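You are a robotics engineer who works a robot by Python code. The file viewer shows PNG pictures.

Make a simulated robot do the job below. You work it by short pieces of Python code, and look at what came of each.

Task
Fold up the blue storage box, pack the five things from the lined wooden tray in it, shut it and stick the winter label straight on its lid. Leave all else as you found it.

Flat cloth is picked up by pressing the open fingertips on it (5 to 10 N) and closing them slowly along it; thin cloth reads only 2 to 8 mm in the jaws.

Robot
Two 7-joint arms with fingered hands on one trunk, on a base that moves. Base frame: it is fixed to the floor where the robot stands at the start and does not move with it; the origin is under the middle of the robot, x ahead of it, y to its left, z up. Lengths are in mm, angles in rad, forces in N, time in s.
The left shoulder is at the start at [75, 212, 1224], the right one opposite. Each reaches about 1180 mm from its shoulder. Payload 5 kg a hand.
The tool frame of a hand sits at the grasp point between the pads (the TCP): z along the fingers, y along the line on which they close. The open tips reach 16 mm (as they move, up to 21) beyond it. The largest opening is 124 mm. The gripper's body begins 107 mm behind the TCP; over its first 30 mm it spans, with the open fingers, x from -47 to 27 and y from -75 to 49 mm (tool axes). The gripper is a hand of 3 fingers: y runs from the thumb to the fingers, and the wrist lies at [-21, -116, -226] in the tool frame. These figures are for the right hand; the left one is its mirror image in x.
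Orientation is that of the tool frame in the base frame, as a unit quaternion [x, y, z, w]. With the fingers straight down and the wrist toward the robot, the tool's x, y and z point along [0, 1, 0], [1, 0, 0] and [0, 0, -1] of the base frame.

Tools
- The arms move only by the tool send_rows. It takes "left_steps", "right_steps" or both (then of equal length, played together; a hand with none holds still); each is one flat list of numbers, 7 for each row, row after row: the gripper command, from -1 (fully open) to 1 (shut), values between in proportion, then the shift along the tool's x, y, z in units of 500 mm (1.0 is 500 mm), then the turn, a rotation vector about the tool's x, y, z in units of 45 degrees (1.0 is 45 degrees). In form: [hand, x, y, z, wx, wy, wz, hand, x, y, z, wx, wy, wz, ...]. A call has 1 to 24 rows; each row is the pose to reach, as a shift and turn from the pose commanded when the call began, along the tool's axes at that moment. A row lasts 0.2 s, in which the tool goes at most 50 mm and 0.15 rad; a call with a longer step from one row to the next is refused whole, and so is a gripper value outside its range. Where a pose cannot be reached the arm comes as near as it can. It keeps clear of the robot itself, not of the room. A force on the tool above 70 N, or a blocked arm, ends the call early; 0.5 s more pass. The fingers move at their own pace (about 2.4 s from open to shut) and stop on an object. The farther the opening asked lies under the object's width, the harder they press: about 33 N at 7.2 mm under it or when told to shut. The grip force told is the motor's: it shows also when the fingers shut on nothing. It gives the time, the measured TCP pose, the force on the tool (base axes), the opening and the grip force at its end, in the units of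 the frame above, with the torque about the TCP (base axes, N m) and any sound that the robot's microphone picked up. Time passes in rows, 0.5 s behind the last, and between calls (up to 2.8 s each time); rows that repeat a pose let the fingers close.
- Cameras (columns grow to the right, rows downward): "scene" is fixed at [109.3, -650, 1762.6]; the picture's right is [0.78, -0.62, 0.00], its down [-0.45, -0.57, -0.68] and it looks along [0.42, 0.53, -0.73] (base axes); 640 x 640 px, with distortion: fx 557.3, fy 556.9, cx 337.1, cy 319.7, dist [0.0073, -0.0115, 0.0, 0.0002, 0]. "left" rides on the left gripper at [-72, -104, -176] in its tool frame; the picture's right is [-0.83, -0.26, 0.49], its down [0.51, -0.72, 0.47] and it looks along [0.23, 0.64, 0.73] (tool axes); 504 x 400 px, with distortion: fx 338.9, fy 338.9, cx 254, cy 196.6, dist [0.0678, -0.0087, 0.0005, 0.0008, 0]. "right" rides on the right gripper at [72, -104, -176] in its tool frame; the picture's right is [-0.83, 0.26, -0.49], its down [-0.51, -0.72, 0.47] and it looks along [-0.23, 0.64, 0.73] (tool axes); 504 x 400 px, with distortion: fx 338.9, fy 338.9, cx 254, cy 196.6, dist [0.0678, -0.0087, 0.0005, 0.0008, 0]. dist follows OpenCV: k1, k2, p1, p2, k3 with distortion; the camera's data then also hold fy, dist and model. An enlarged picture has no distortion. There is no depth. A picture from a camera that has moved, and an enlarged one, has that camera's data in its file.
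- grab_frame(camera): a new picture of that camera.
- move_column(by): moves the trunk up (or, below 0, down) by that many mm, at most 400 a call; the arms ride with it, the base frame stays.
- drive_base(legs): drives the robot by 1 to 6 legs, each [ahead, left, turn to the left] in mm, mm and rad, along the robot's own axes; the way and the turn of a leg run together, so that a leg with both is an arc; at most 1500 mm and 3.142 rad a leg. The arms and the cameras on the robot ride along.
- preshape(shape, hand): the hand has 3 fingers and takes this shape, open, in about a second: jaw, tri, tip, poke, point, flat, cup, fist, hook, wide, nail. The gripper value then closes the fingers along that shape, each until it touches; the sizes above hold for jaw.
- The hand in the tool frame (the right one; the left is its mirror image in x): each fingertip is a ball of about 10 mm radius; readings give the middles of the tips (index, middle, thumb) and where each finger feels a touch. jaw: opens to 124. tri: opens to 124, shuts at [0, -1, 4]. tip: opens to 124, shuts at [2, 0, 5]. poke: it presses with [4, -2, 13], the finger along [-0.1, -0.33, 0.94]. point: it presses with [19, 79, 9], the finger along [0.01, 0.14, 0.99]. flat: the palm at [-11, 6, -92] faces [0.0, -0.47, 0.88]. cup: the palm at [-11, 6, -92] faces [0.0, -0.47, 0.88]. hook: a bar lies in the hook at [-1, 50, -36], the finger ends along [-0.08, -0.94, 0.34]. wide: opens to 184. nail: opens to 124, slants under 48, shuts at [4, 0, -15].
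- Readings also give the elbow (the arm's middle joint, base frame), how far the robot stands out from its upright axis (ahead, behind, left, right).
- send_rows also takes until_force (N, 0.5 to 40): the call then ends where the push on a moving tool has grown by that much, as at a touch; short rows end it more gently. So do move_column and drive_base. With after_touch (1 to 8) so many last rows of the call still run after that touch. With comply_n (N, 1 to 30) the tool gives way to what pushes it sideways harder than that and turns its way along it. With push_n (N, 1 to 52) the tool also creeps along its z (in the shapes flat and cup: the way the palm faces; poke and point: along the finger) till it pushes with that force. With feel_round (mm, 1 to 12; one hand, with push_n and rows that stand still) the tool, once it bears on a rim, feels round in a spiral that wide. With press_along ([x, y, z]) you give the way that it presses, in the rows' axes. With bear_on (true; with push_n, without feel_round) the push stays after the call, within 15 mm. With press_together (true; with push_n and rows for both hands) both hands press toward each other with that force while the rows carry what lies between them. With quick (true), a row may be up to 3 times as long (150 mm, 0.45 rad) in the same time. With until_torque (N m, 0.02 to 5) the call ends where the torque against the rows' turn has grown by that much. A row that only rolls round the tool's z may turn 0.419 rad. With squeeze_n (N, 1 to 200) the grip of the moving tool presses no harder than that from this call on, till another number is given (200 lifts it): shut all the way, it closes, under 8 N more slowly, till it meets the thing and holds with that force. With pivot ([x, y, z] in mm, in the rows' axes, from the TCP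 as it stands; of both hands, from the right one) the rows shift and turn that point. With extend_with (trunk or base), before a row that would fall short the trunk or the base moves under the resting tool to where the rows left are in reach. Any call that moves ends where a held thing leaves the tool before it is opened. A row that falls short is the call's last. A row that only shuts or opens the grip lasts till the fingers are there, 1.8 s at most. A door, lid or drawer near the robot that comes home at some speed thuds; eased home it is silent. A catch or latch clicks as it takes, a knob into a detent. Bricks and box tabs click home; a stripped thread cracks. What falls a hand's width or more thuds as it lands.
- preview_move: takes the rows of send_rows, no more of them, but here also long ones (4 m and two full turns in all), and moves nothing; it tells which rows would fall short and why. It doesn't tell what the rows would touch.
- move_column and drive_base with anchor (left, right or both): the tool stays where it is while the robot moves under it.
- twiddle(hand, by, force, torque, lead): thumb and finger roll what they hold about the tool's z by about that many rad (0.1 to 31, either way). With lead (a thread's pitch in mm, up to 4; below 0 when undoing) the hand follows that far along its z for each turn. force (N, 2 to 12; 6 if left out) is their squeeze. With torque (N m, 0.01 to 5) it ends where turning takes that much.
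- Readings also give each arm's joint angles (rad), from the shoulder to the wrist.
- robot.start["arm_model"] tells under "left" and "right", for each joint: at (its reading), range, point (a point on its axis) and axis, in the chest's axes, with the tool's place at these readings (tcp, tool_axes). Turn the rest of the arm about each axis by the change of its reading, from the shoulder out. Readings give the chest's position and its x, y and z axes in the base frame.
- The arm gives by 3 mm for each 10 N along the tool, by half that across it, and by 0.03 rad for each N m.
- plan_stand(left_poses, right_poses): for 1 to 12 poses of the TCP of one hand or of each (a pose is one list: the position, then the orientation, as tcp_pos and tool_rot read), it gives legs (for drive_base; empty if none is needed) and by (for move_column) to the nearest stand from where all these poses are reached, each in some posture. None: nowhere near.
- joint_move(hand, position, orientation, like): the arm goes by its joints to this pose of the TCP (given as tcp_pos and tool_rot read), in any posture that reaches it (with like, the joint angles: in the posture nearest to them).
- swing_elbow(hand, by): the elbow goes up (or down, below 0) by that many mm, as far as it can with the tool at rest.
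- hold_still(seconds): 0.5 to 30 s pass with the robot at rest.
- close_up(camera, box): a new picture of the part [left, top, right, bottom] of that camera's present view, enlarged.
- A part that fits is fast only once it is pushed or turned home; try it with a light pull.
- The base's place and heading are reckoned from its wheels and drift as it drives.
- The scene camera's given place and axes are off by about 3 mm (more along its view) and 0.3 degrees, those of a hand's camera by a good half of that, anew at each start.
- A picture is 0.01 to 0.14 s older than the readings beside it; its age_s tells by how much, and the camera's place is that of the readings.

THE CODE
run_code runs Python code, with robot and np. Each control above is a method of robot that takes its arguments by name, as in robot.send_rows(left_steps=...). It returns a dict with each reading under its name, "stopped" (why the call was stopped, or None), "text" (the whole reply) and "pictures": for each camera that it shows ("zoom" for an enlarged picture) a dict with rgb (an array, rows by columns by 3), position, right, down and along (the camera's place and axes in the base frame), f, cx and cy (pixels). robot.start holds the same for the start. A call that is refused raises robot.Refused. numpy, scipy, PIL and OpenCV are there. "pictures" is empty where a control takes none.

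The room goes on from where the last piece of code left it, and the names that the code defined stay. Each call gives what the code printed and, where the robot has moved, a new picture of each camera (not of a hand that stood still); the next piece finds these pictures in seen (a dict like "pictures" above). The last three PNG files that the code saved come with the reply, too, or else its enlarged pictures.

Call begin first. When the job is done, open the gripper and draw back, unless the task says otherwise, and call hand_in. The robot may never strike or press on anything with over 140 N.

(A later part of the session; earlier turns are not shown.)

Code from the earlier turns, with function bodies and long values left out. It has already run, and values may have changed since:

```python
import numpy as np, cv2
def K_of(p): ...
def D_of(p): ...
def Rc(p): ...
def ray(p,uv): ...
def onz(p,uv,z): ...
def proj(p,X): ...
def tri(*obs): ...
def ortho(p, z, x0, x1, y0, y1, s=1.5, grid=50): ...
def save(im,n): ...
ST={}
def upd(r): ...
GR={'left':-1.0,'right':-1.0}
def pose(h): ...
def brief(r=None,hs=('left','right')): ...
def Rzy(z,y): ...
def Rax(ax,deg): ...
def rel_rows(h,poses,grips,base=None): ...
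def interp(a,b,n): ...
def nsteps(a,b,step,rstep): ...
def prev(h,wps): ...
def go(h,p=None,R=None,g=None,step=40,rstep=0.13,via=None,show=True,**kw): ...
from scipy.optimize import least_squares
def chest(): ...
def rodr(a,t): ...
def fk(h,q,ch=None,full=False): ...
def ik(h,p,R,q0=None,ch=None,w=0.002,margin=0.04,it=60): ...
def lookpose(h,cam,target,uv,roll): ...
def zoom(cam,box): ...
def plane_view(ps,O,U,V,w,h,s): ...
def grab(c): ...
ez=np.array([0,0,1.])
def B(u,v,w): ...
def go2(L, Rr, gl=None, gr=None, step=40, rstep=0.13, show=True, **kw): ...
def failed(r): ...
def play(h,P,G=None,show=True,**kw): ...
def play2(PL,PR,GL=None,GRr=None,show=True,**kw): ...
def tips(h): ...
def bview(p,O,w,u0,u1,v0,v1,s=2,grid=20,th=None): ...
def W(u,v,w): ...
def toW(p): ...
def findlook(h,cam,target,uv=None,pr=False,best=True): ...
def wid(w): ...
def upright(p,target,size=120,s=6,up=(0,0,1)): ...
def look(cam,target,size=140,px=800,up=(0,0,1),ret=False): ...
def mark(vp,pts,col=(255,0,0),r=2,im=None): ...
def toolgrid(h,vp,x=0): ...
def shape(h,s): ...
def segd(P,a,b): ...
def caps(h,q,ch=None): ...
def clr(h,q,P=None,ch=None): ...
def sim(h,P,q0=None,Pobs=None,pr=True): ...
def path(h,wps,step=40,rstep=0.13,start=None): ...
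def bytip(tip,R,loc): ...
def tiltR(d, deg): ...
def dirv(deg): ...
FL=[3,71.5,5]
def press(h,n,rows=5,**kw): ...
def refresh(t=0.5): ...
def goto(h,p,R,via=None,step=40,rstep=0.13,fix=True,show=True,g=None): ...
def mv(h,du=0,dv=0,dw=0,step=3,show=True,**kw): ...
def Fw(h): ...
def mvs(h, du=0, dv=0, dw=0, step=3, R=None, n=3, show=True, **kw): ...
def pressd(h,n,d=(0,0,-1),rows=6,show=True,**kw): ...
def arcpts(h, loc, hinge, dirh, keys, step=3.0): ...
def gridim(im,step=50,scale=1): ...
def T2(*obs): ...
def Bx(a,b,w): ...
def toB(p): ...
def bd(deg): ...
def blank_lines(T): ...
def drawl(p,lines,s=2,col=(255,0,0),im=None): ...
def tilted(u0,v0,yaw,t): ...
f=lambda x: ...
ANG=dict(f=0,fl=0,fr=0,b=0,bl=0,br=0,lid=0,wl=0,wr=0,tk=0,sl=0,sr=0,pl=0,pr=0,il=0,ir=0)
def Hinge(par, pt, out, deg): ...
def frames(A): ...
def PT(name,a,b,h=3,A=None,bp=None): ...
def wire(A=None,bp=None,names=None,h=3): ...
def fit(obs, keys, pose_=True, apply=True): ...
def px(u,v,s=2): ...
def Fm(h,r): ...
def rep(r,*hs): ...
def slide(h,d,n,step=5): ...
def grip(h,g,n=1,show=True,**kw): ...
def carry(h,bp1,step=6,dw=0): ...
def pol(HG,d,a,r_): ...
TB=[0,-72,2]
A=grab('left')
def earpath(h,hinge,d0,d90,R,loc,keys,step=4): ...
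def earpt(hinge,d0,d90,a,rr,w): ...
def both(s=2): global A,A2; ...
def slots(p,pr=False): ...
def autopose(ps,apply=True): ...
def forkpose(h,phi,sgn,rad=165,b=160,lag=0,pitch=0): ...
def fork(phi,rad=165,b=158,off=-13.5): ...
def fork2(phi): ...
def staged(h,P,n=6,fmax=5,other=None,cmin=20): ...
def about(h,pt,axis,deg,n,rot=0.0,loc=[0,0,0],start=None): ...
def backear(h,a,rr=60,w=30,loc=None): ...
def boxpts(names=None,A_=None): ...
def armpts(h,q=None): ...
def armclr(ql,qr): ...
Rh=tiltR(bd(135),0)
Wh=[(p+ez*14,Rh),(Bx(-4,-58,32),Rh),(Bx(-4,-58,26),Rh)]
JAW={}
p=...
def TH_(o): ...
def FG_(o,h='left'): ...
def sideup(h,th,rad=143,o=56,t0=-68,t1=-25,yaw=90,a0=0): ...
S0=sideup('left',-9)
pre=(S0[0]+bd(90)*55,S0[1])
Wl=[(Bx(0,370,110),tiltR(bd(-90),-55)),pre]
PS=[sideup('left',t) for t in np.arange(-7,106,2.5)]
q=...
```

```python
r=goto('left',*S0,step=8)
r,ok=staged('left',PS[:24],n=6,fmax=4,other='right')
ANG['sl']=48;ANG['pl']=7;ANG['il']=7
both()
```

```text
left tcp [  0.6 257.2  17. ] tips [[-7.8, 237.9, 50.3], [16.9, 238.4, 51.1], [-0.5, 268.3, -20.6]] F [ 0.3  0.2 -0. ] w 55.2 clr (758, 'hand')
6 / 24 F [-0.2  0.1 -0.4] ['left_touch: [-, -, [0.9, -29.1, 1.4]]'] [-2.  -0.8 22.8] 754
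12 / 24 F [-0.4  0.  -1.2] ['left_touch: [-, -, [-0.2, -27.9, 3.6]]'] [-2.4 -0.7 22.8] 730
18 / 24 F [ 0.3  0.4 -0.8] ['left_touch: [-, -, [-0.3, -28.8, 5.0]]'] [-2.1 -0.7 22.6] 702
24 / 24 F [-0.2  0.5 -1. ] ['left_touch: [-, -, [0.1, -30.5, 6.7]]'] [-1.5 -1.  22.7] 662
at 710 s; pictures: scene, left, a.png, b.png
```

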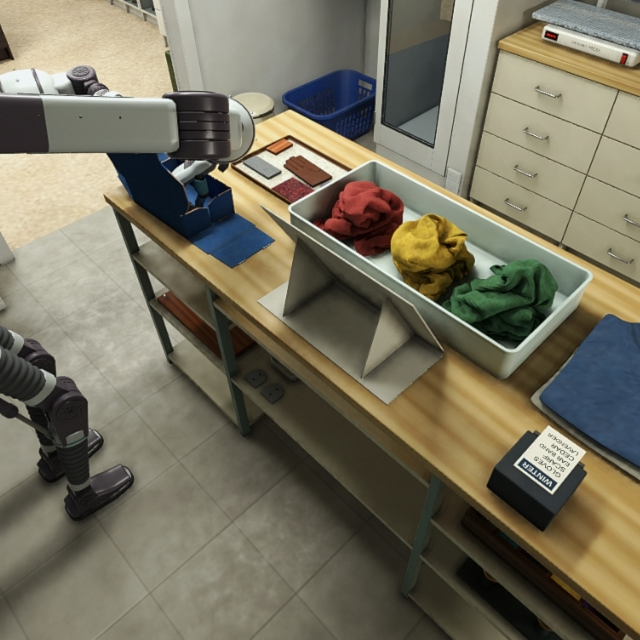

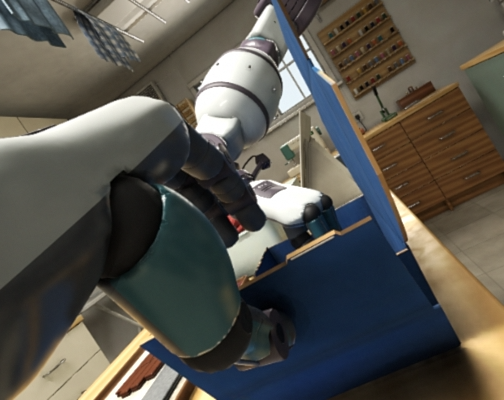

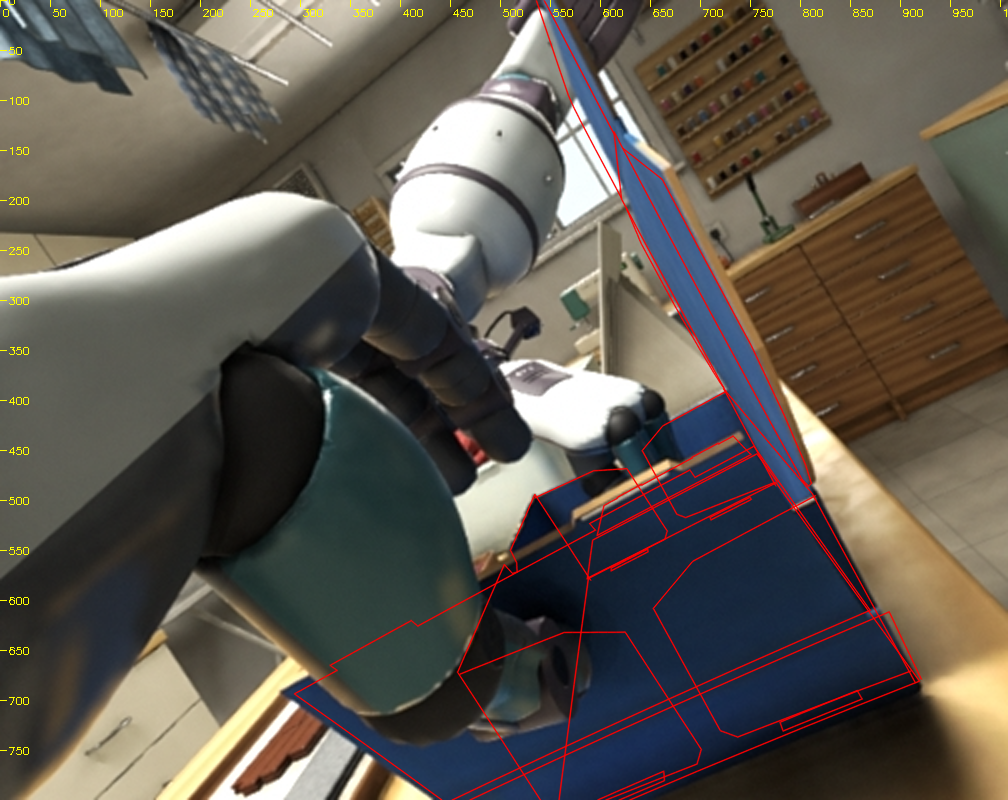

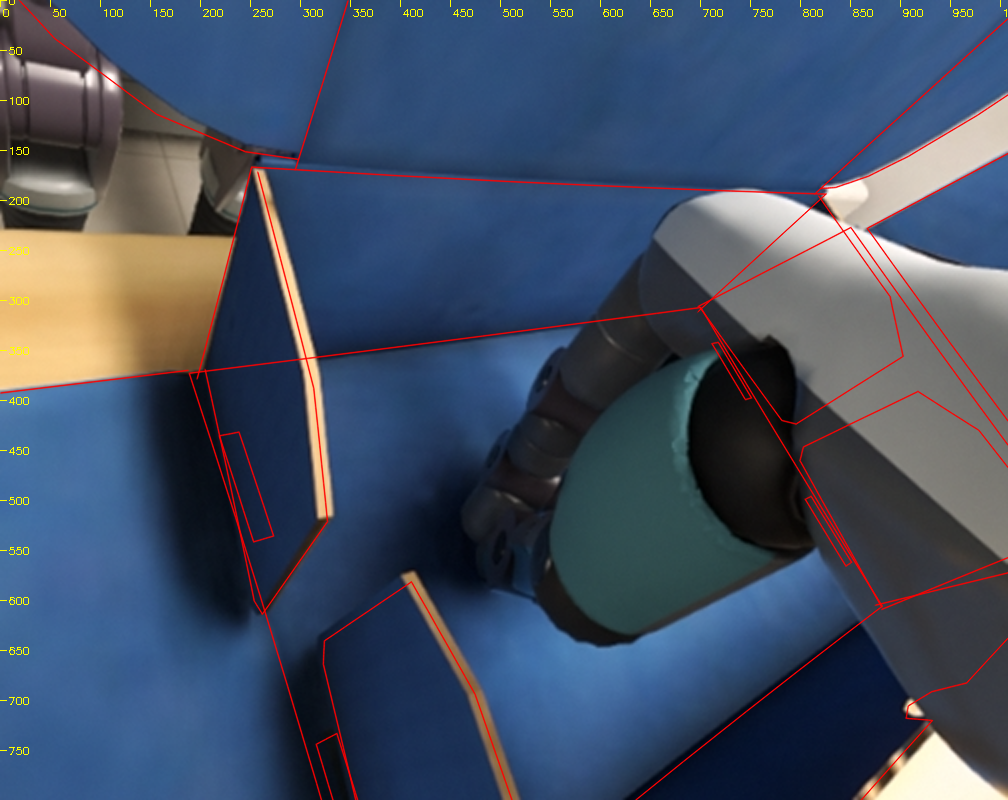

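```python
r,ok=staged('left',PS[24:],n=4,fmax=5,other='right')
ANG['sl']=90;ANG['pl']=22;ANG['il']=22;ANG['fl']=90;ANG['bl']=90
both()
```

```text
4 / 22 F [ 0.   0.8 -0.5] ['left_touch: [-, -, [-0.3, -29.2, 7.8]]'] [-2.  -1.  22.6] 635
8 / 22 F [ 0.3  0.4 -0.2] ['left_touch: [-, -, [-1.4, -30.7, 9.3]]'] [-2.2 -0.8 22.6] 601
12 / 22 F [ 0.3  0.6 -0.3] ['left_touch: [-, -, [0.4, -30.9, 10.4]]'] [-2.  -1.  22.7] 571
16 / 22 F [ 0.1  0.1 -0.2] ['left_touch: [-, -, [0.4, -31.0, 10.6]]'] [-2.2 -0.9 23. ] 537
20 / 22 F [-0.3  2.6  0. ] ['left_touch: [-, -, [-0.1, -34.7, 11.1]]'] [-1.7 -1.2 22.5] 502
22 / 22 F [0.  2.2 1. ] ['left_touch: [-, -, [-4.6, -41.6, 16.0]]'] [-2.1 -0.9 22.8] 490
at 719 s; pictures: scene, left, a.png, b.png
```

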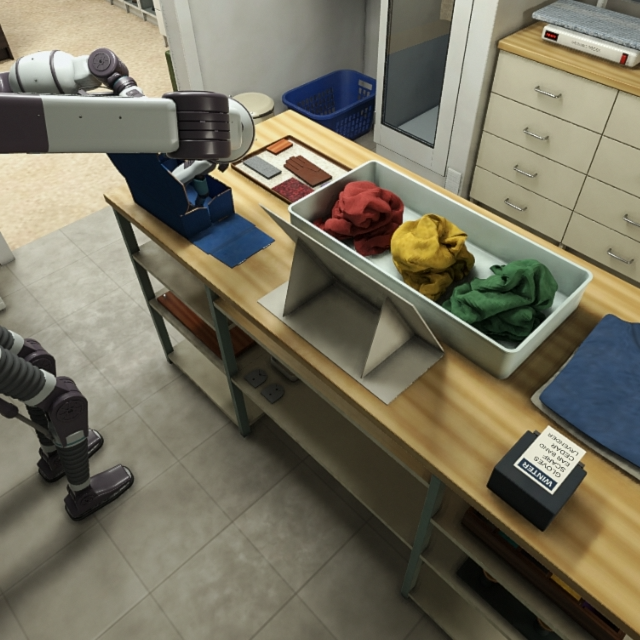

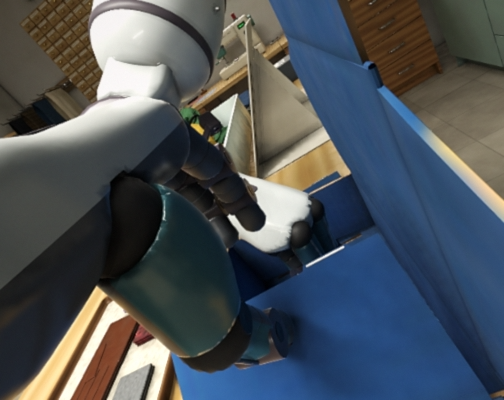

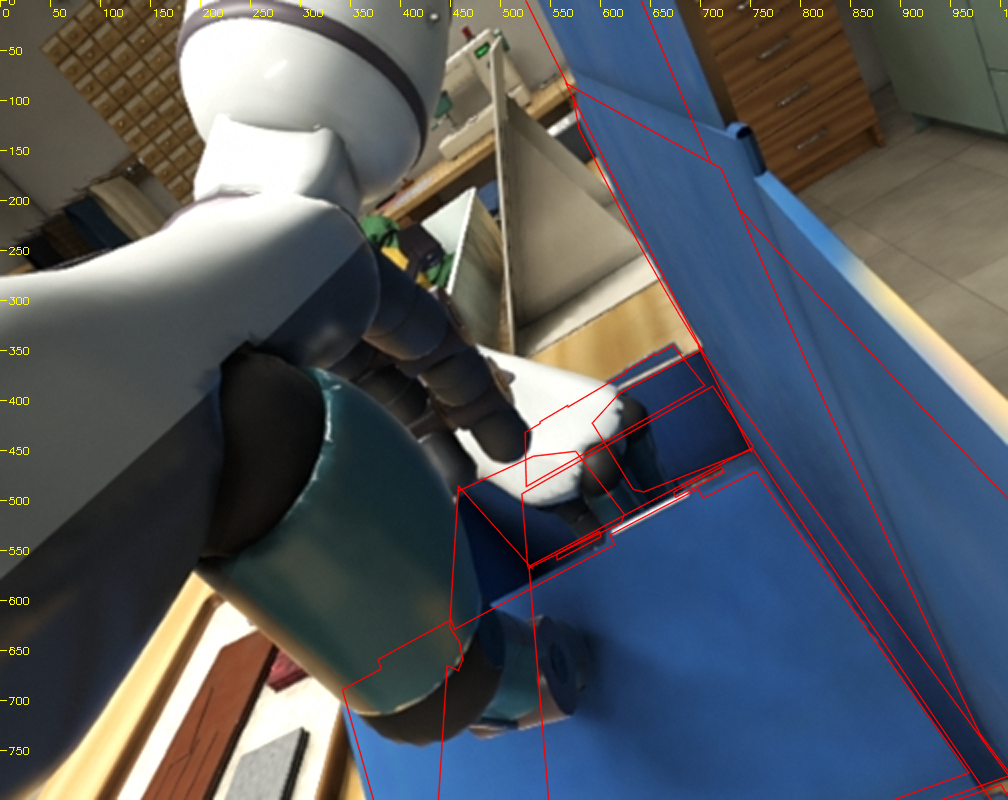

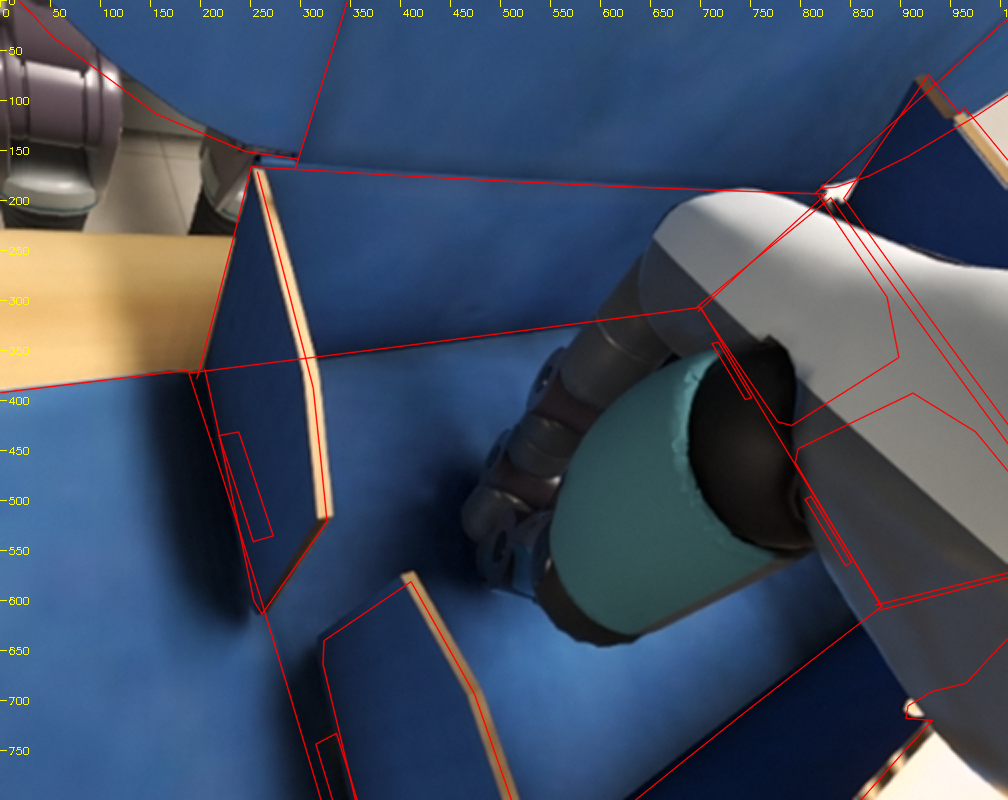

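```python
PBk=[sideup('left',t) for t in np.arange(102,47,-3.5)]
r,ok=staged('left',PBk,n=8,fmax=5,other='right')
rep(r,'left')
ANG['sl']=58;ANG['pl']=4;ANG['il']=4
both()
```

```text
8 / 16 F [0.2 0.4 0.6] ['left_touch: [-, -, [-0.2, -31.3, 9.9]]'] [-2.5 -1.  22.5] 580
16 / 16 F [-0.3  0.6  0.3] [] [-1.7 -0.7 22.3] 667
left tcp [  1.2 195.7 139.9] tips [[-7.4, 165.8, 163.9], [17.3, 165.8, 164.9], [0.8, 219.8, 108.2]] F [-0.3  0.6  0.3] w 56.1 clr (667, 'hand')
at 724 s; pictures: scene, left, a.png, b.png
```

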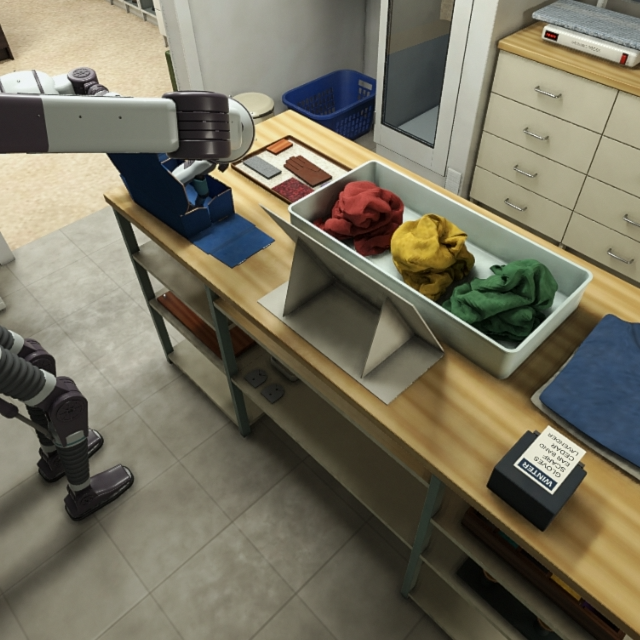

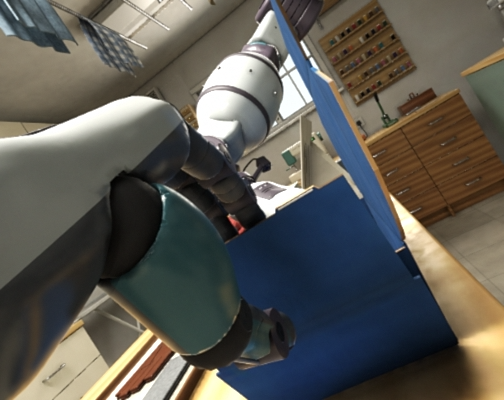

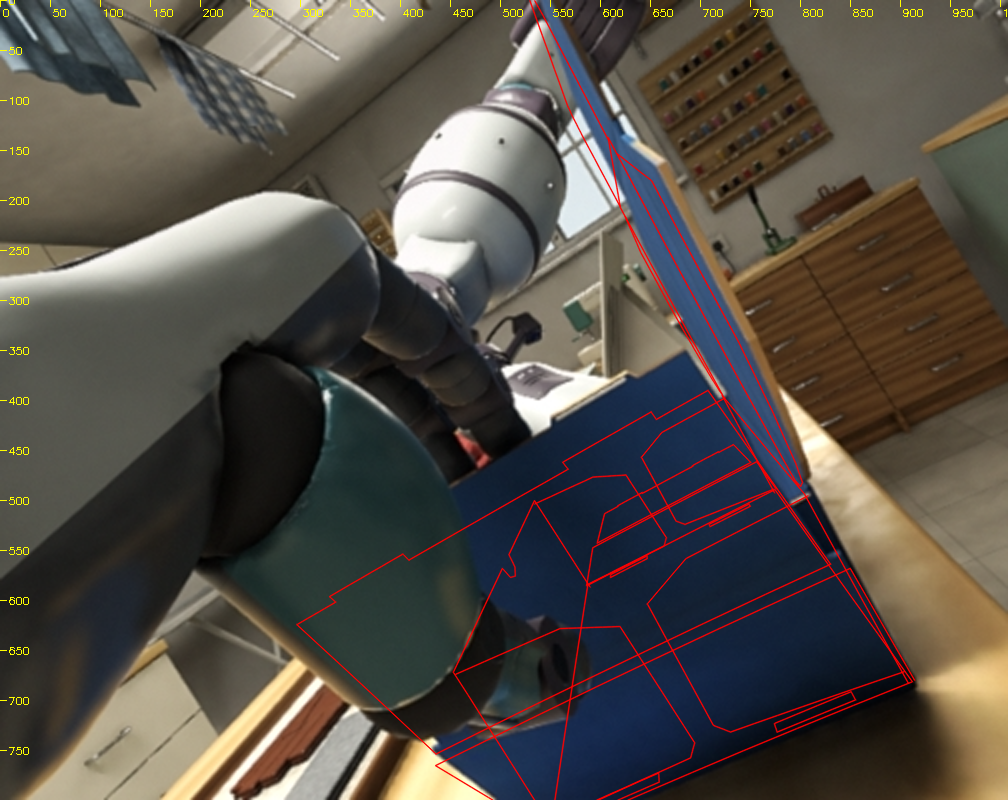

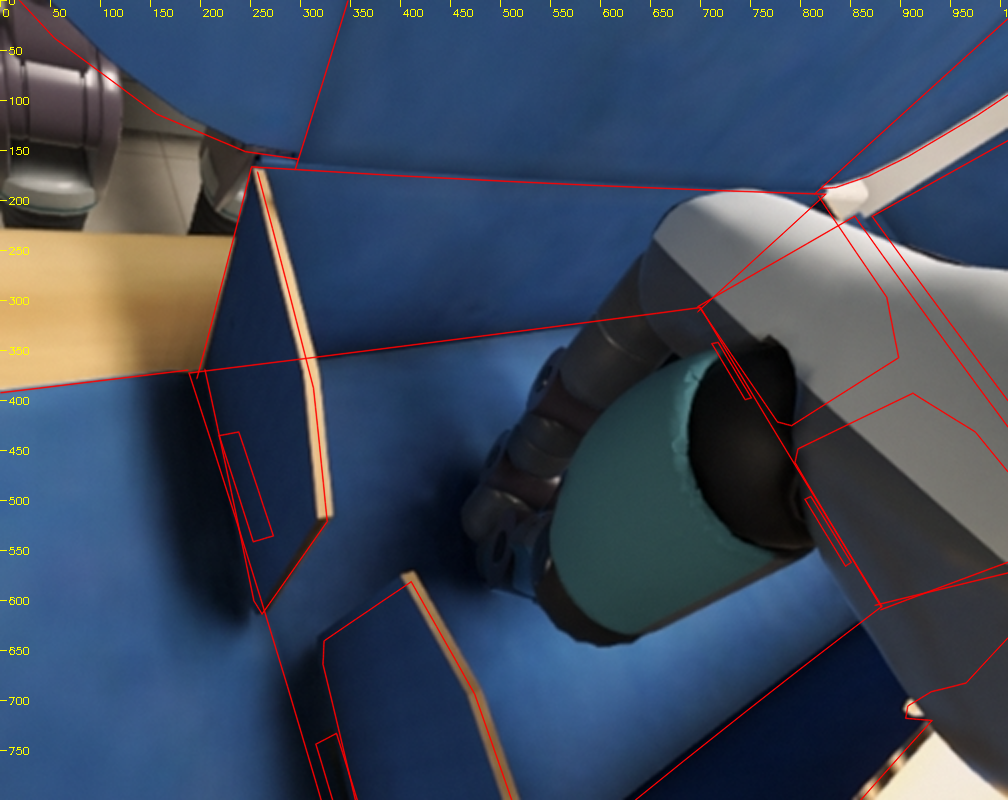

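```python
def fitside(obs,n='l'):
    def f(x):
        A_=dict(ANG);A_['s'+n]=x[0];A_['p'+n]=A_['i'+n]=x[1]/2
        return np.concatenate([(proj(p,PT(nm,*ab,A=A_))[0]-uv) for p,nm,ab,uv in obs])
    s=least_squares(f,[ANG['s'+n],ANG['p'+n]*2]);print(s.x.round(1),s.fun.round(1));ANG['s'+n]=s.x[0];ANG['p'+n]=ANG['i'+n]=s.x[1]/2
fitside([(A,'il',(-74,296,0),px(686,352)),(A,'sl',(-82.5,210,0),px(840,551))])
print('free edge',toB(PT('il',0,299,1.5)).round(1),'spine',toB(PT('sl',0,210,1.5)).round(1))
def fingpt(phi,psi,s):
    f=np.radians(phi);ps=np.radians(psi)
    H=np.array([127+83*np.cos(f),1.5+83*np.sin(f)])+6*np.array([np.cos(f+ps/2),np.sin(f+ps/2)])
    d=np.array([np.cos(f+ps),np.sin(f+ps)]);n=np.array([np.sin(f+ps),-np.cos(f+ps)])
    return H+s*d+11.5*n
def rollpose(h,fb,fw,t,o,yaw=90,a0=0):
    s=1 if h=='left' else -1
    loc=FG_(o,h).copy();loc[0]=loc[0]/2
    return bytip(Bx(a0,s*fb,fw),tiltR(bd(-s*yaw),t),loc)
def thumbof(P,o): return toB(P[0]+P[1]@TH_(o))
# keys: phi, psi, s, tilt, opening
KEYS=[(52,20,55,-58,56),(70,24,55,-56,56),(90,28,52,-52,56),(90,50,48,-48,56),(90,70,44,-46,56),(90,90,42,-42,56),(90,110,46,-32,56),(90,125,54,-22,56),(90,135,60,-14,56)]
for k in KEYS:
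    fb,fw=fingpt(*k[:3]);P=rollpose('left',fb,fw,k[3],k[4]);print(k,'finger',round(fb,1),round(fw,1),'thumb',thumbof(P,k[4]).round(1))
```

```text
[64.8 13.1] [-1.1  0.7 -0.7  0.5]
free edge [ -0.  181.6 163.5] spine [ -0.  162.3  76.6]
(52, 20, 55, -58, 56) finger 208.8 121.0 thumb [ -2.  250.6  57.4]
(70, 24, 55, -56, 56) finger 163.9 141.1 thumb [ -2.  207.8  79. ]
(90, 28, 52, -52, 56) finger 111.3 141.6 thumb [ -2.  159.4  82.8]
(90, 50, 48, -48, 56) finger 95.1 129.6 thumb [ -2.  147.2  74.3]
(90, 70, 44, -46, 56) finger 86.1 115.3 thumb [ -2.  140.2  61.8]
(90, 90, 42, -42, 56) finger 80.8 100.2 thumb [ -2.  138.4  50.7]
(90, 110, 46, -32, 56) finger 74.9 83.0 thumb [ -2.  140.3  44.2]
(90, 125, 54, -22, 56) finger 70.8 65.7 thumb [ -2.  142.   38.8]
(90, 135, 60, -14, 56) finger 70.9 52.5 thumb [ -2.  145.1  35.8]
at 724 s; pictures: none, as the robot has not moved
```

```python
p,R=pose('left')
K0=rollpose('left',*fingpt(*KEYS[0][:3]),-58,56)
Wl=[(p+ez*26+bd(90)*3,R),(p+ez*24+bd(90)*52,R),K0]
def keypath(h,keys,step=4,yaw=90,a0=0):
    P=[];G=[]
    for k0,k1 in zip(keys[:-1],keys[1:]):
        n=int(np.ceil(max(np.linalg.norm(fingpt(*k1[:3])-fingpt(*k0[:3]))/step,abs(k1[3]-k0[3])/2.5,1)))
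        for t in np.arange(1,n+1)/n:
            k=np.array(k0)+(np.array(k1)-np.array(k0))*t
            P.append(rollpose(h,*fingpt(*k[:3]),k[3],k[4],yaw,a0))
    return P
PR1=keypath('left',KEYS[:6])
q=sim('left',path('left',Wl)+PR1,Pobs=boxpts(['lid','tk','wl']));print(armclr(q,ST['right_joint angles']),len(PR1))
r=goto('left',*K0,via=Wl[:2],step=12)
r,ok=staged('left',PR1,n=7,fmax=7,other='right')
rep(r,'left')
ANG['sl']=90;ANG['pl']=ANG['il']=45
both()
```

```text
left err 0.1 0.0 clear (58, 'hand') q [ 0.58  0.69 -0.57  1.55  2.14 -1.12 -1.52] elbow [ 116.85 1115.93 1011.91]
(142, 'hand', 'hand') 42
left tcp [ -0.9 233.6  92.9] tips [[-9.6, 208.9, 122.2], [15.1, 208.9, 123.2], [-1.2, 251.0, 57.1]] F [ 0.3 -0.3 -0. ] w 56.1 clr (720, 'hand')
7 / 42 F [ 0.1  0.2 -0.1] [] [-1.8 -0.8 22.4] 695
14 / 42 F [ 0.2  0.4 -0.2] [] [-2.  -0.7 22.4] 669
21 / 42 F [-0.1 -0.1  0.3] ['left_touch: [[-14.5, 38.8, 15.9], -, -]'] [-2.  -0.6 22.3] 639
28 / 42 F [0.  1.3 0.1] ['left_touch: [[-12.9, 39.1, 15.9], -, -]'] [-2.3 -0.8 22.3] 614
35 / 42 F [0.4 0.9 2.2] ['left_touch: [-, [13.7, 36.0, 16.1], -]'] [-1.4 -0.7 22.9] 592
42 / 42 F [1.1 0.4 2.4] ['left_touch: [-, [18.8, 35.4, 16.3], [-0.5, -32.2, 9.7]]'] [-1.4 -0.7 22.2] 576
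  > left_touch: [-, [18.8, 35.4, 16.3], [-0.5, -32.2, 9.7]]
left tcp [ -1.9 112.2  77.8] tips [[-10.1, 81.4, 99.0], [14.2, 80.3, 100.1], [-1.2, 138.6, 49.5]] F [1.1 0.4 2.4] w 57.2 clr (576, 'hand')
at 741 s; pictures: scene, left, a.png, b.png
```

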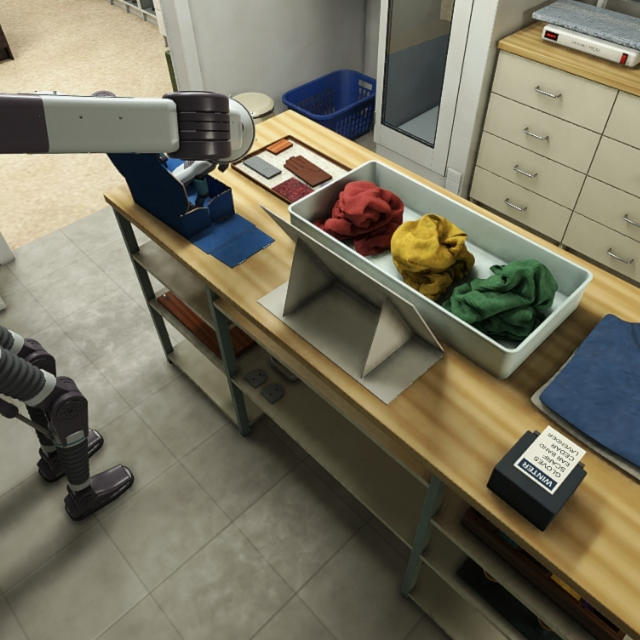

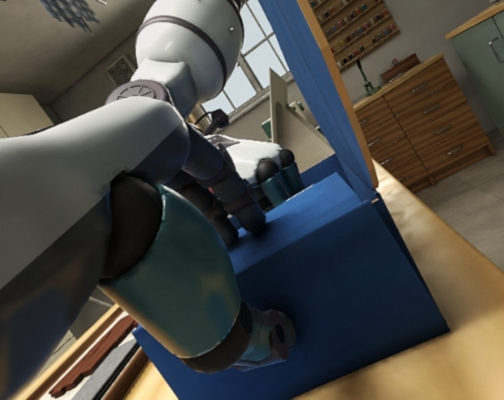

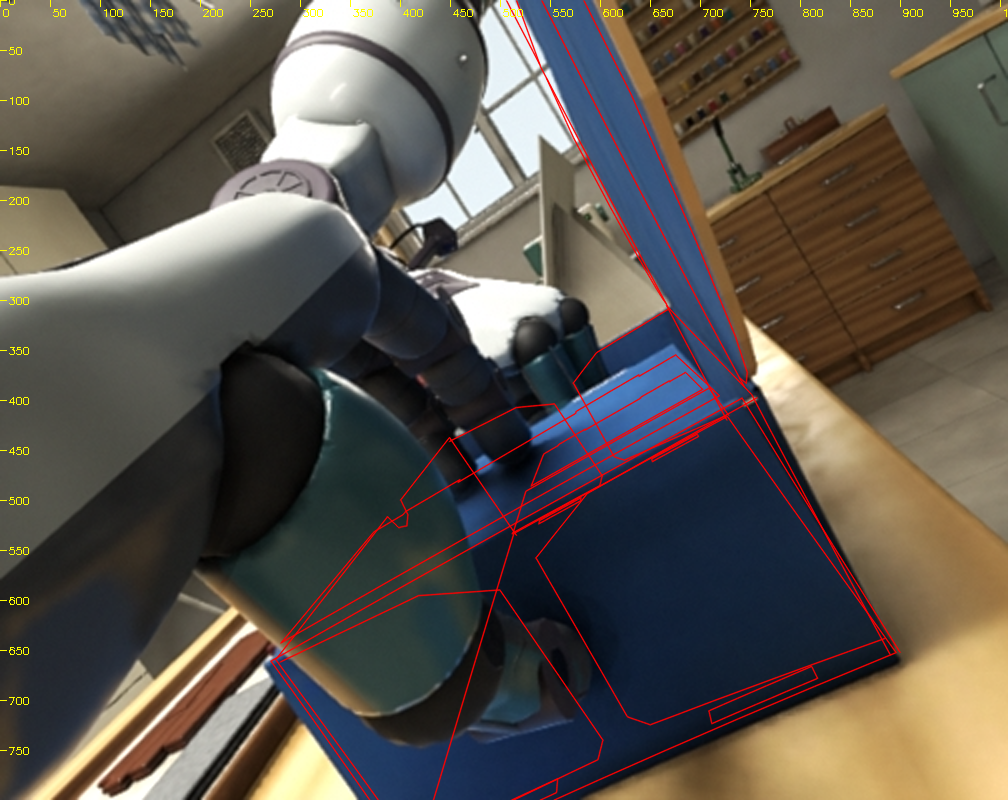

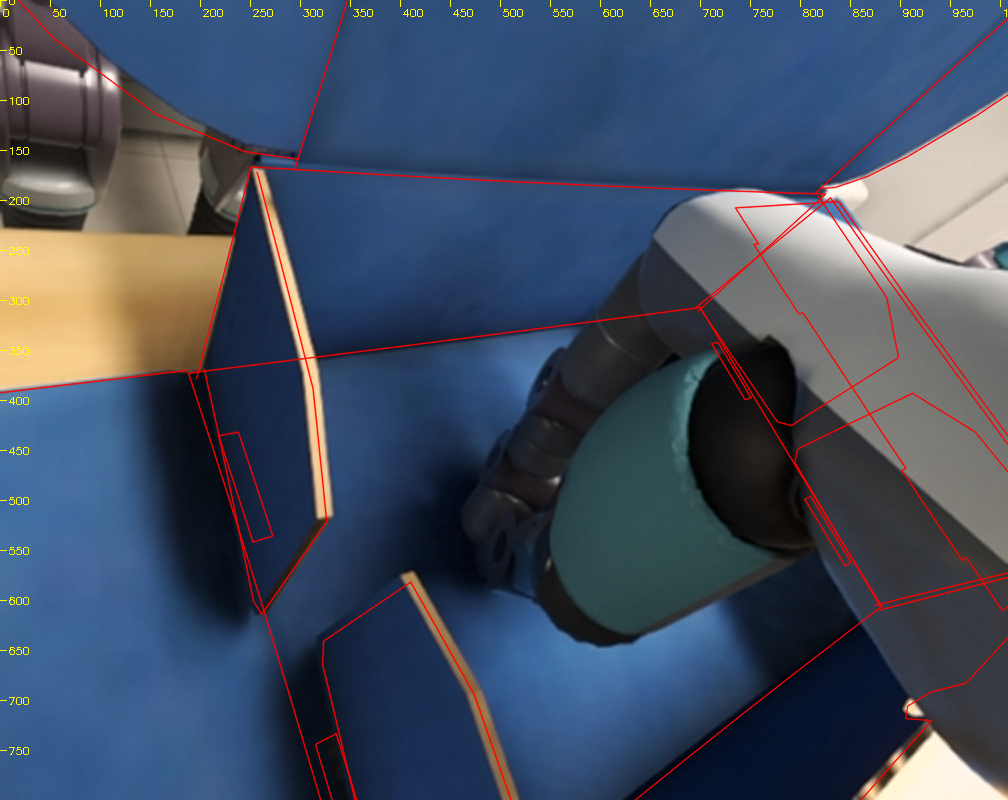

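```python
def book(h,psi,s=45,tb=138.5,tw=44,yaw=90,a0=0):
    sg=1 if h=='left' else -1
    fb,fw=fingpt(90,psi,s);d=np.array([tb-fb,fw-tw]);L=np.hypot(*d);o=L-20
    t=-np.degrees(np.arctan2(d[1],d[0])+np.arctan2(1.7,L))
    loc=TH_(o).copy();loc[0]=2*sg
    return bytip(Bx(a0,sg*tb,tw),tiltR(bd(-sg*yaw),t),loc),o,t
for ps,s,tw in ((100,43,49),(110,45,47),(120,46,46),(130,46,45),(140,46,44),(150,46,43),(160,46,42),(170,46,41),(180,46,41)):
    P,o,t=book('left',ps,s,tw=tw);q,e,a=ik('left',*P);print(ps,round(o,1),round(t,1),toB(P[0]).round(1),armclr(q,ST['right_joint angles']),clr('left',q,boxpts(['lid','tk','wl'])))
def bookstep(h,P,o,other,**kw):
    r=play(h,path(h,[P],step=4,rstep=0.06)+[P],show=False,**kw)
    if failed(r): rep(r,h);return r,False
    GR[h]=wid(o);r=play(h,[P]*3,show=False,**kw);F=Fm(h,r)
    print('o',round(o,1),'w',ST[h+'_grip_width'],'gf',ST[h+'_grip_force'],'F',F.round(1),Fm(other,r).round(1),toB(tips(h))[:,1:].round(1).tolist(),[ln[:150] for ln in r['text'].split('\n') if ln.startswith(h+'_touch') or 'sound' in ln or 'click' in ln or 'heard' in ln])
    return r,(not failed(r)) and np.linalg.norm(F)<10
for ps,s,tw in ((100,42,49),(110,44,48),(120,45,47),(130,45,46),(140,45,45)):
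    P,o,t=book('left',ps,s,tw=tw);r,ok=bookstep('left',P,o,'right')
    if not ok: break
ANG['pl']=ANG['il']=ps/2
both()
```

```text
100 54.3 -36.9 [ -2.  110.4  74.2] (132, 'hand', 'hand') (60, 'hand')
110 52.4 -31.5 [ -2.  108.9  69. ] (121, 'hand', 'hand') (61, 'hand')
120 48.5 -26.0 [ -2.  108.7  64.2] (111, 'hand', 'hand') (60, 'hand')
130 43.3 -21.2 [ -2.  109.7  59.7] (103, 'hand', 'hand') (58, 'hand')
140 37.4 -16.5 [ -2.  111.4  55.5] (96, 'hand', 'hand') (55, 'cam')
150 31.0 -12.0 [ -2.  113.7  51.6] (89, 'hand', 'hand') (47, 'cam')
160 24.2 -7.7 [ -2.  116.6  48.3] (83, 'hand', 'hand') (38, 'cam')
170 16.8 -3.8 [ -2.  119.9  45.5] (79, 'hand', 'hand') (31, 'cam')
180 9.1 1.6 [ -2.  123.4  43.9] (72, 'hand', 'hand') (21, 'cam')
o 53.6 w 54.6 gf 0.0 F [-1.   1.5  1.5] [-1.6 -0.6 21.9] [[79.7, 93.1], [78.7, 93.4], [139.2, 47.6]] ['left_touch: [-, [18.6, 35.4, 15.6], [0.3, -29.9, 10.8]]']
o 51.3 w 50.4 gf 4.9 F [-0.4  2.6  2.2] [-1.8 -1.3 21.6] [[77.1, 84.3], [75.6, 85.2], [138.1, 48.9]] ['left_touch: [[-8.9, 28.3, 11.5], [20.3, 32.3, 14.1], [0.0, -28.0, 8.3]]']
o 47.5 w 48.2 gf 5.3 F [-0.3  1.5  0.8] [-1.4 -0.4 22. ] [[77.4, 74.0], [76.5, 75.9], [137.6, 46.0]] ['left_touch: [[-7.9, 26.6, 10.1], [16.9, 27.8, 12.4], [-0.7, -25.7, 7.2]]']
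o 42.4 w 44.5 gf 4.8 F [1.4 1.8 3.2] [-1.9 -0.7 22.4] [[79.1, 65.6], [79.6, 66.3], [137.8, 45.5]] ['left_touch: [[-8.0, 24.1, 8.9], [14.8, 23.8, 8.7], [0.2, -22.7, 5.7]]']
o 36.7 w 37.7 gf 8.2 F [1.7 1.3 3.3] [-1.6 -0.3 22.3] [[86.3, 57.8], [85.4, 60.1], [138.2, 44.4]] ['left_touch: [[-7.5, 19.4, 8.5], [15.4, 20.3, 7.7], [-1.0, -18.4, 6.2]]']
at 750 s; pictures: scene, left, a.png, b.png
```

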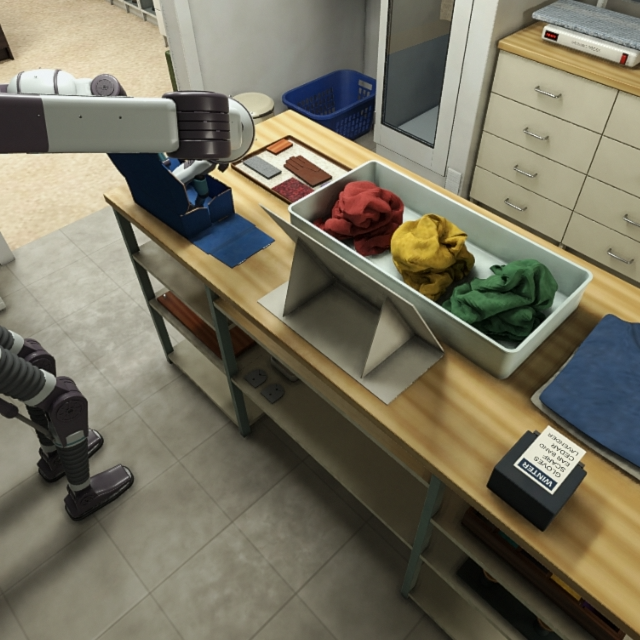

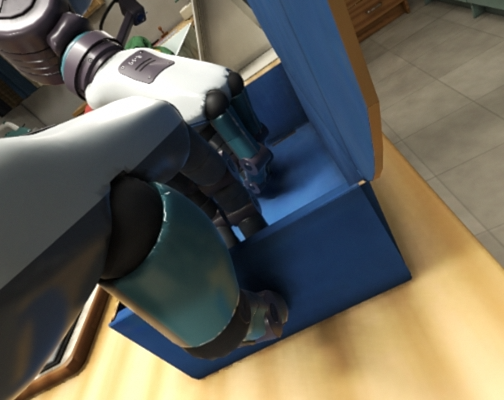

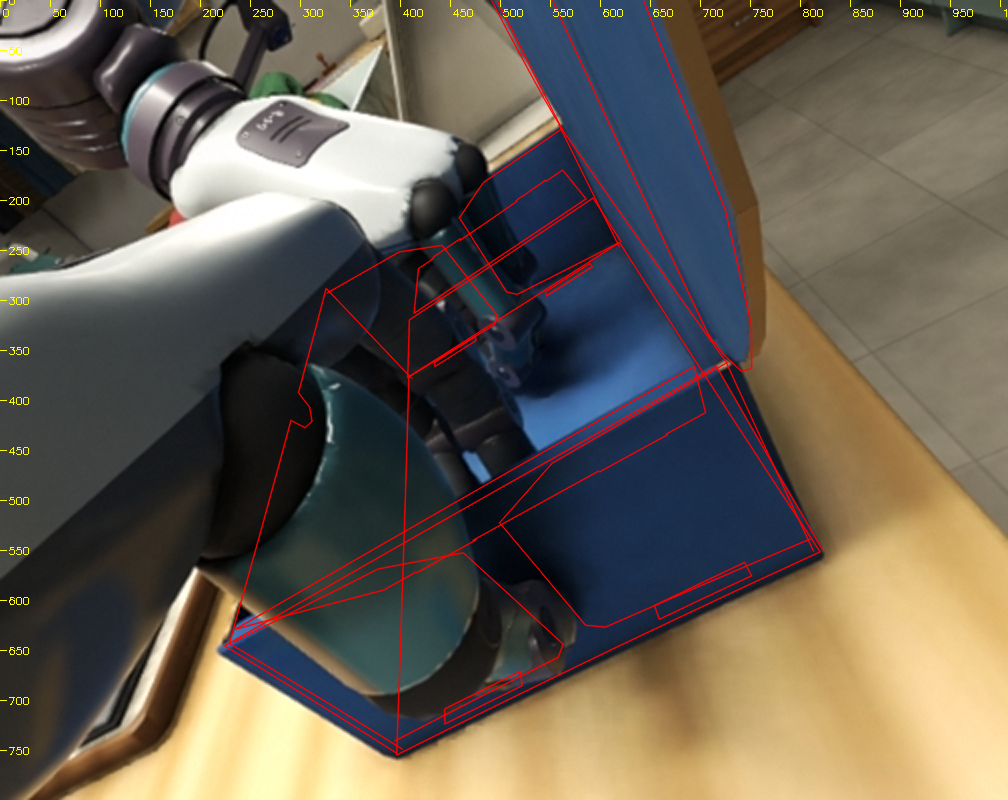

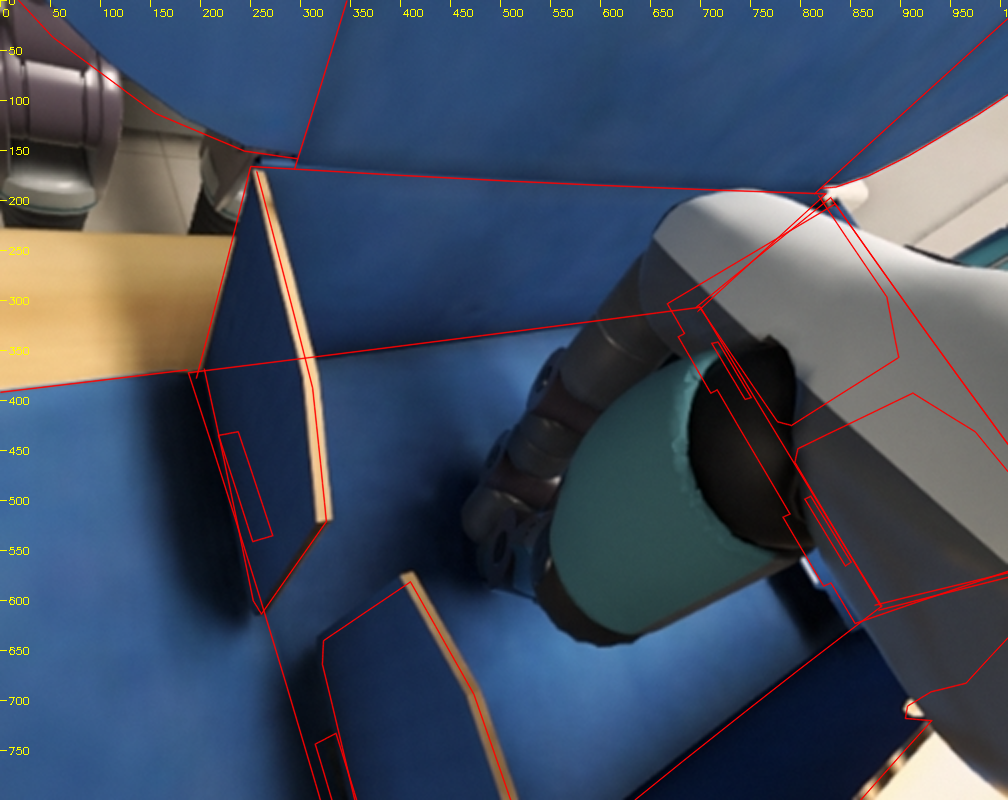

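```python
for ps,s,tw in ((150,46,43),(160,46,41),(168,46,40),(175,46,39)):
    P,o,t=book('left',ps,s,tw=tw);print(ps,round(t,1));r,ok=bookstep('left',P,o,'right')
    if not ok: break
if ok:
    P,o,t=book('left',180,46,tw=38)
    r,ok=bookstep('left',P,8,'right');print(r['text'][-600:])
ANG['pl']=ANG['il']=90
both()
```

```text
150 -12.0
o 31.0 w 27.4 gf 4.3 F [-0.6  4.5  0.1] [-2.3 -1.7 22.2] [[94.4, 51.5], [93.7, 51.7], [138.2, 43.1]] ['left_touch: [[-8.6, 13.4, 6.7], -, [-0.5, -15.2, 5.5]]']
160 -9.0
o 24.3 w 24.5 gf 10.9 F [0.9 3.9 1.9] [-1.5 -1.3 22.5] [[100.2, 44.1], [99.7, 47.0], [137.9, 41.5]] ['left_touch: [[-7.7, 11.9, 4.8], [15.1, 12.0, 4.1], [0.0, -10.9, 3.5]]']
168 -6.3
o 18.4 w 21.5 gf 16.6 F [0.3 1.7 5.2] [-1.4 -0.6 22.5] [[101.0, 44.4], [99.7, 45.1], [138.1, 43.1]] ['left_touch: [[-8.2, 12.1, 5.6], [16.1, 11.7, 5.1], [-0.2, -9.9, 2.5]]']
175 -4.6
o 13.0 w 20.9 gf 29.7 F [ 4.1 -4.1 12.2] [-0.9  0.8 22.2] [[101.7, 43.1], [101.0, 43.4], [137.7, 41.1]] ['left_touch: [[-8.2, 13.2, 6.7], [14.5, 12.7, 5.2], [-0.1, -8.5, 3.4]]']
at 758 s; pictures: scene, left, a.png, b.png
```

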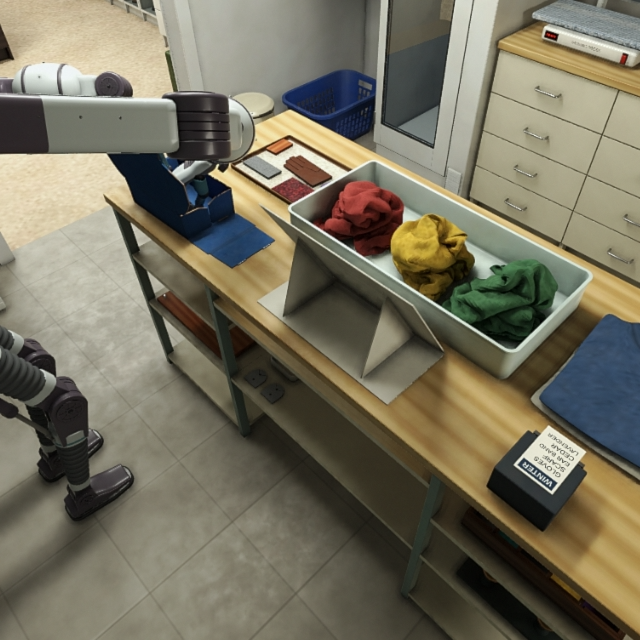

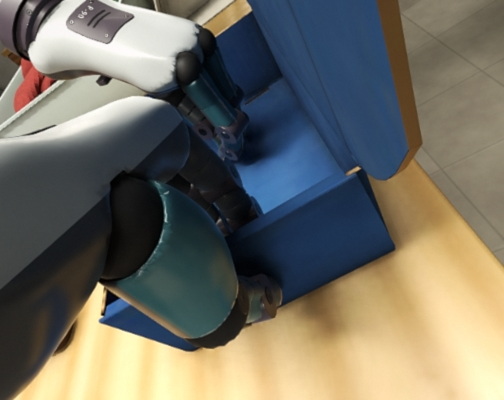

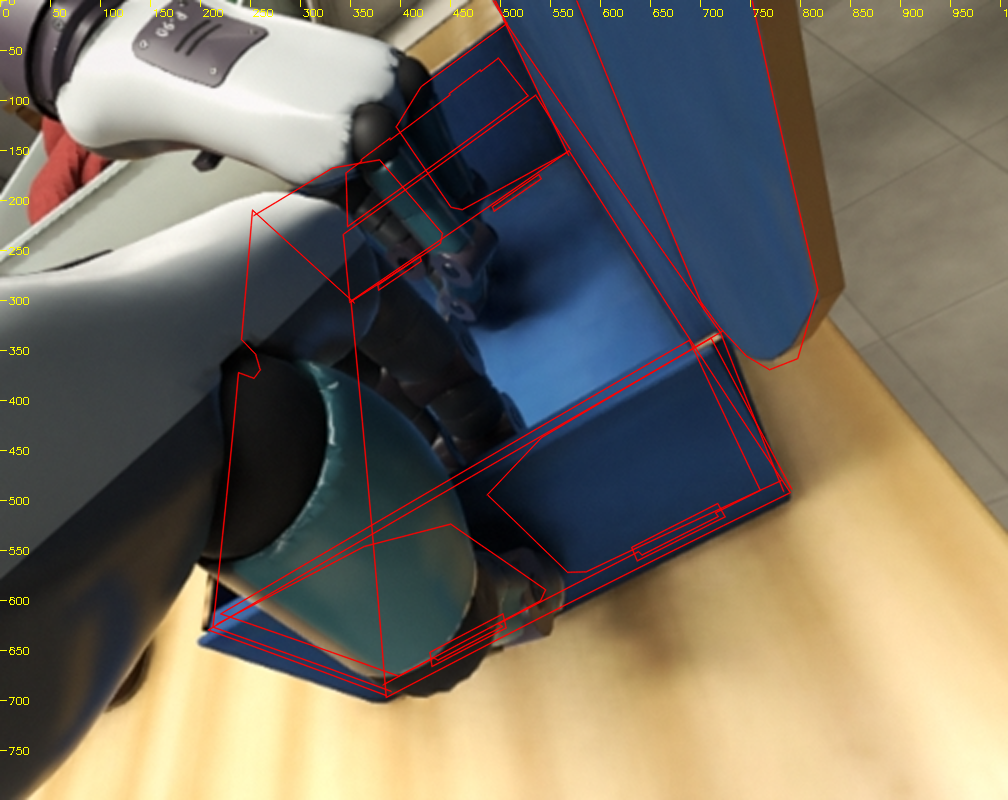

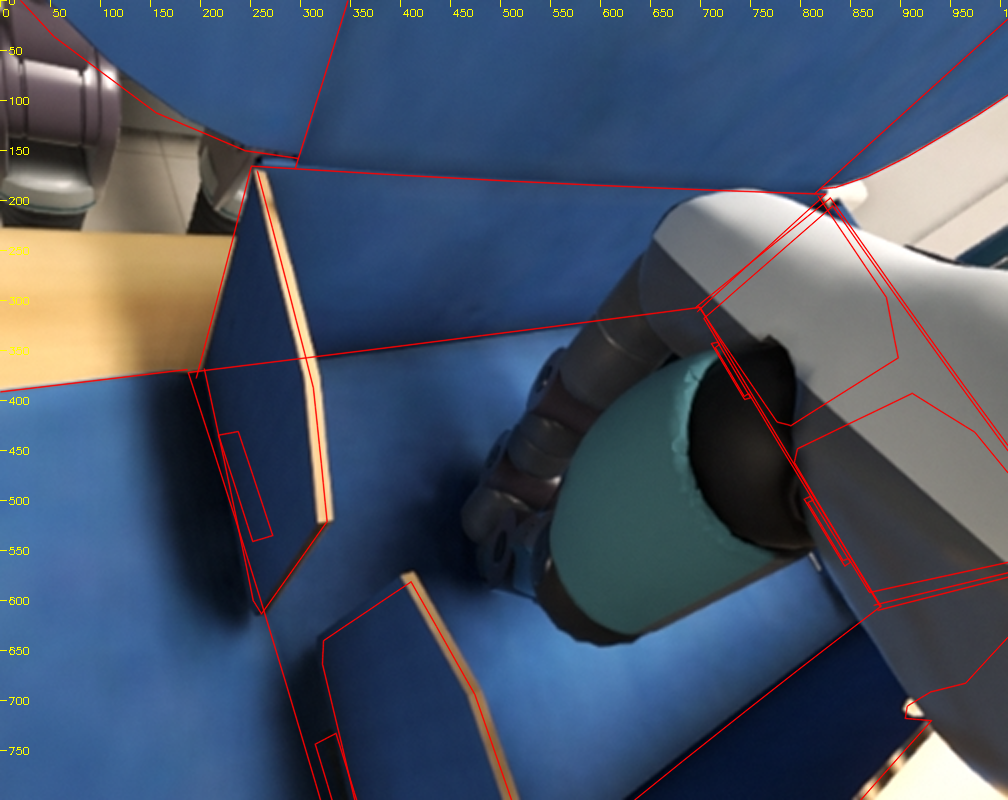

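```python
r=mvs('left',dw=3,step=1.5)
print(ST['left_grip_width'],ST['left_grip_force'])
z=zoom('right',[370,240,470,340]);save(z['rgb'],'z.png')
z2=zoom('left',[230,130,400,300]);save(z2['rgb'],'z2.png')
```

```text
> left_touch: [[-8.2, 13.3, 5.6], [16.1, 14.1, 5.0], [0.0, -9.3, 3.0]]
left tcp [ -2.2 120.6  47. ] tips [[-10.2, 101.5, 45.5], [13.5, 100.9, 45.8], [-2.0, 137.6, 43.5]] F [ 2.  -4.6  5.6] w 20.4 clr (519, 'hand')
20.4 29.7
at 760 s; pictures: scene, z.png, z2.png
```

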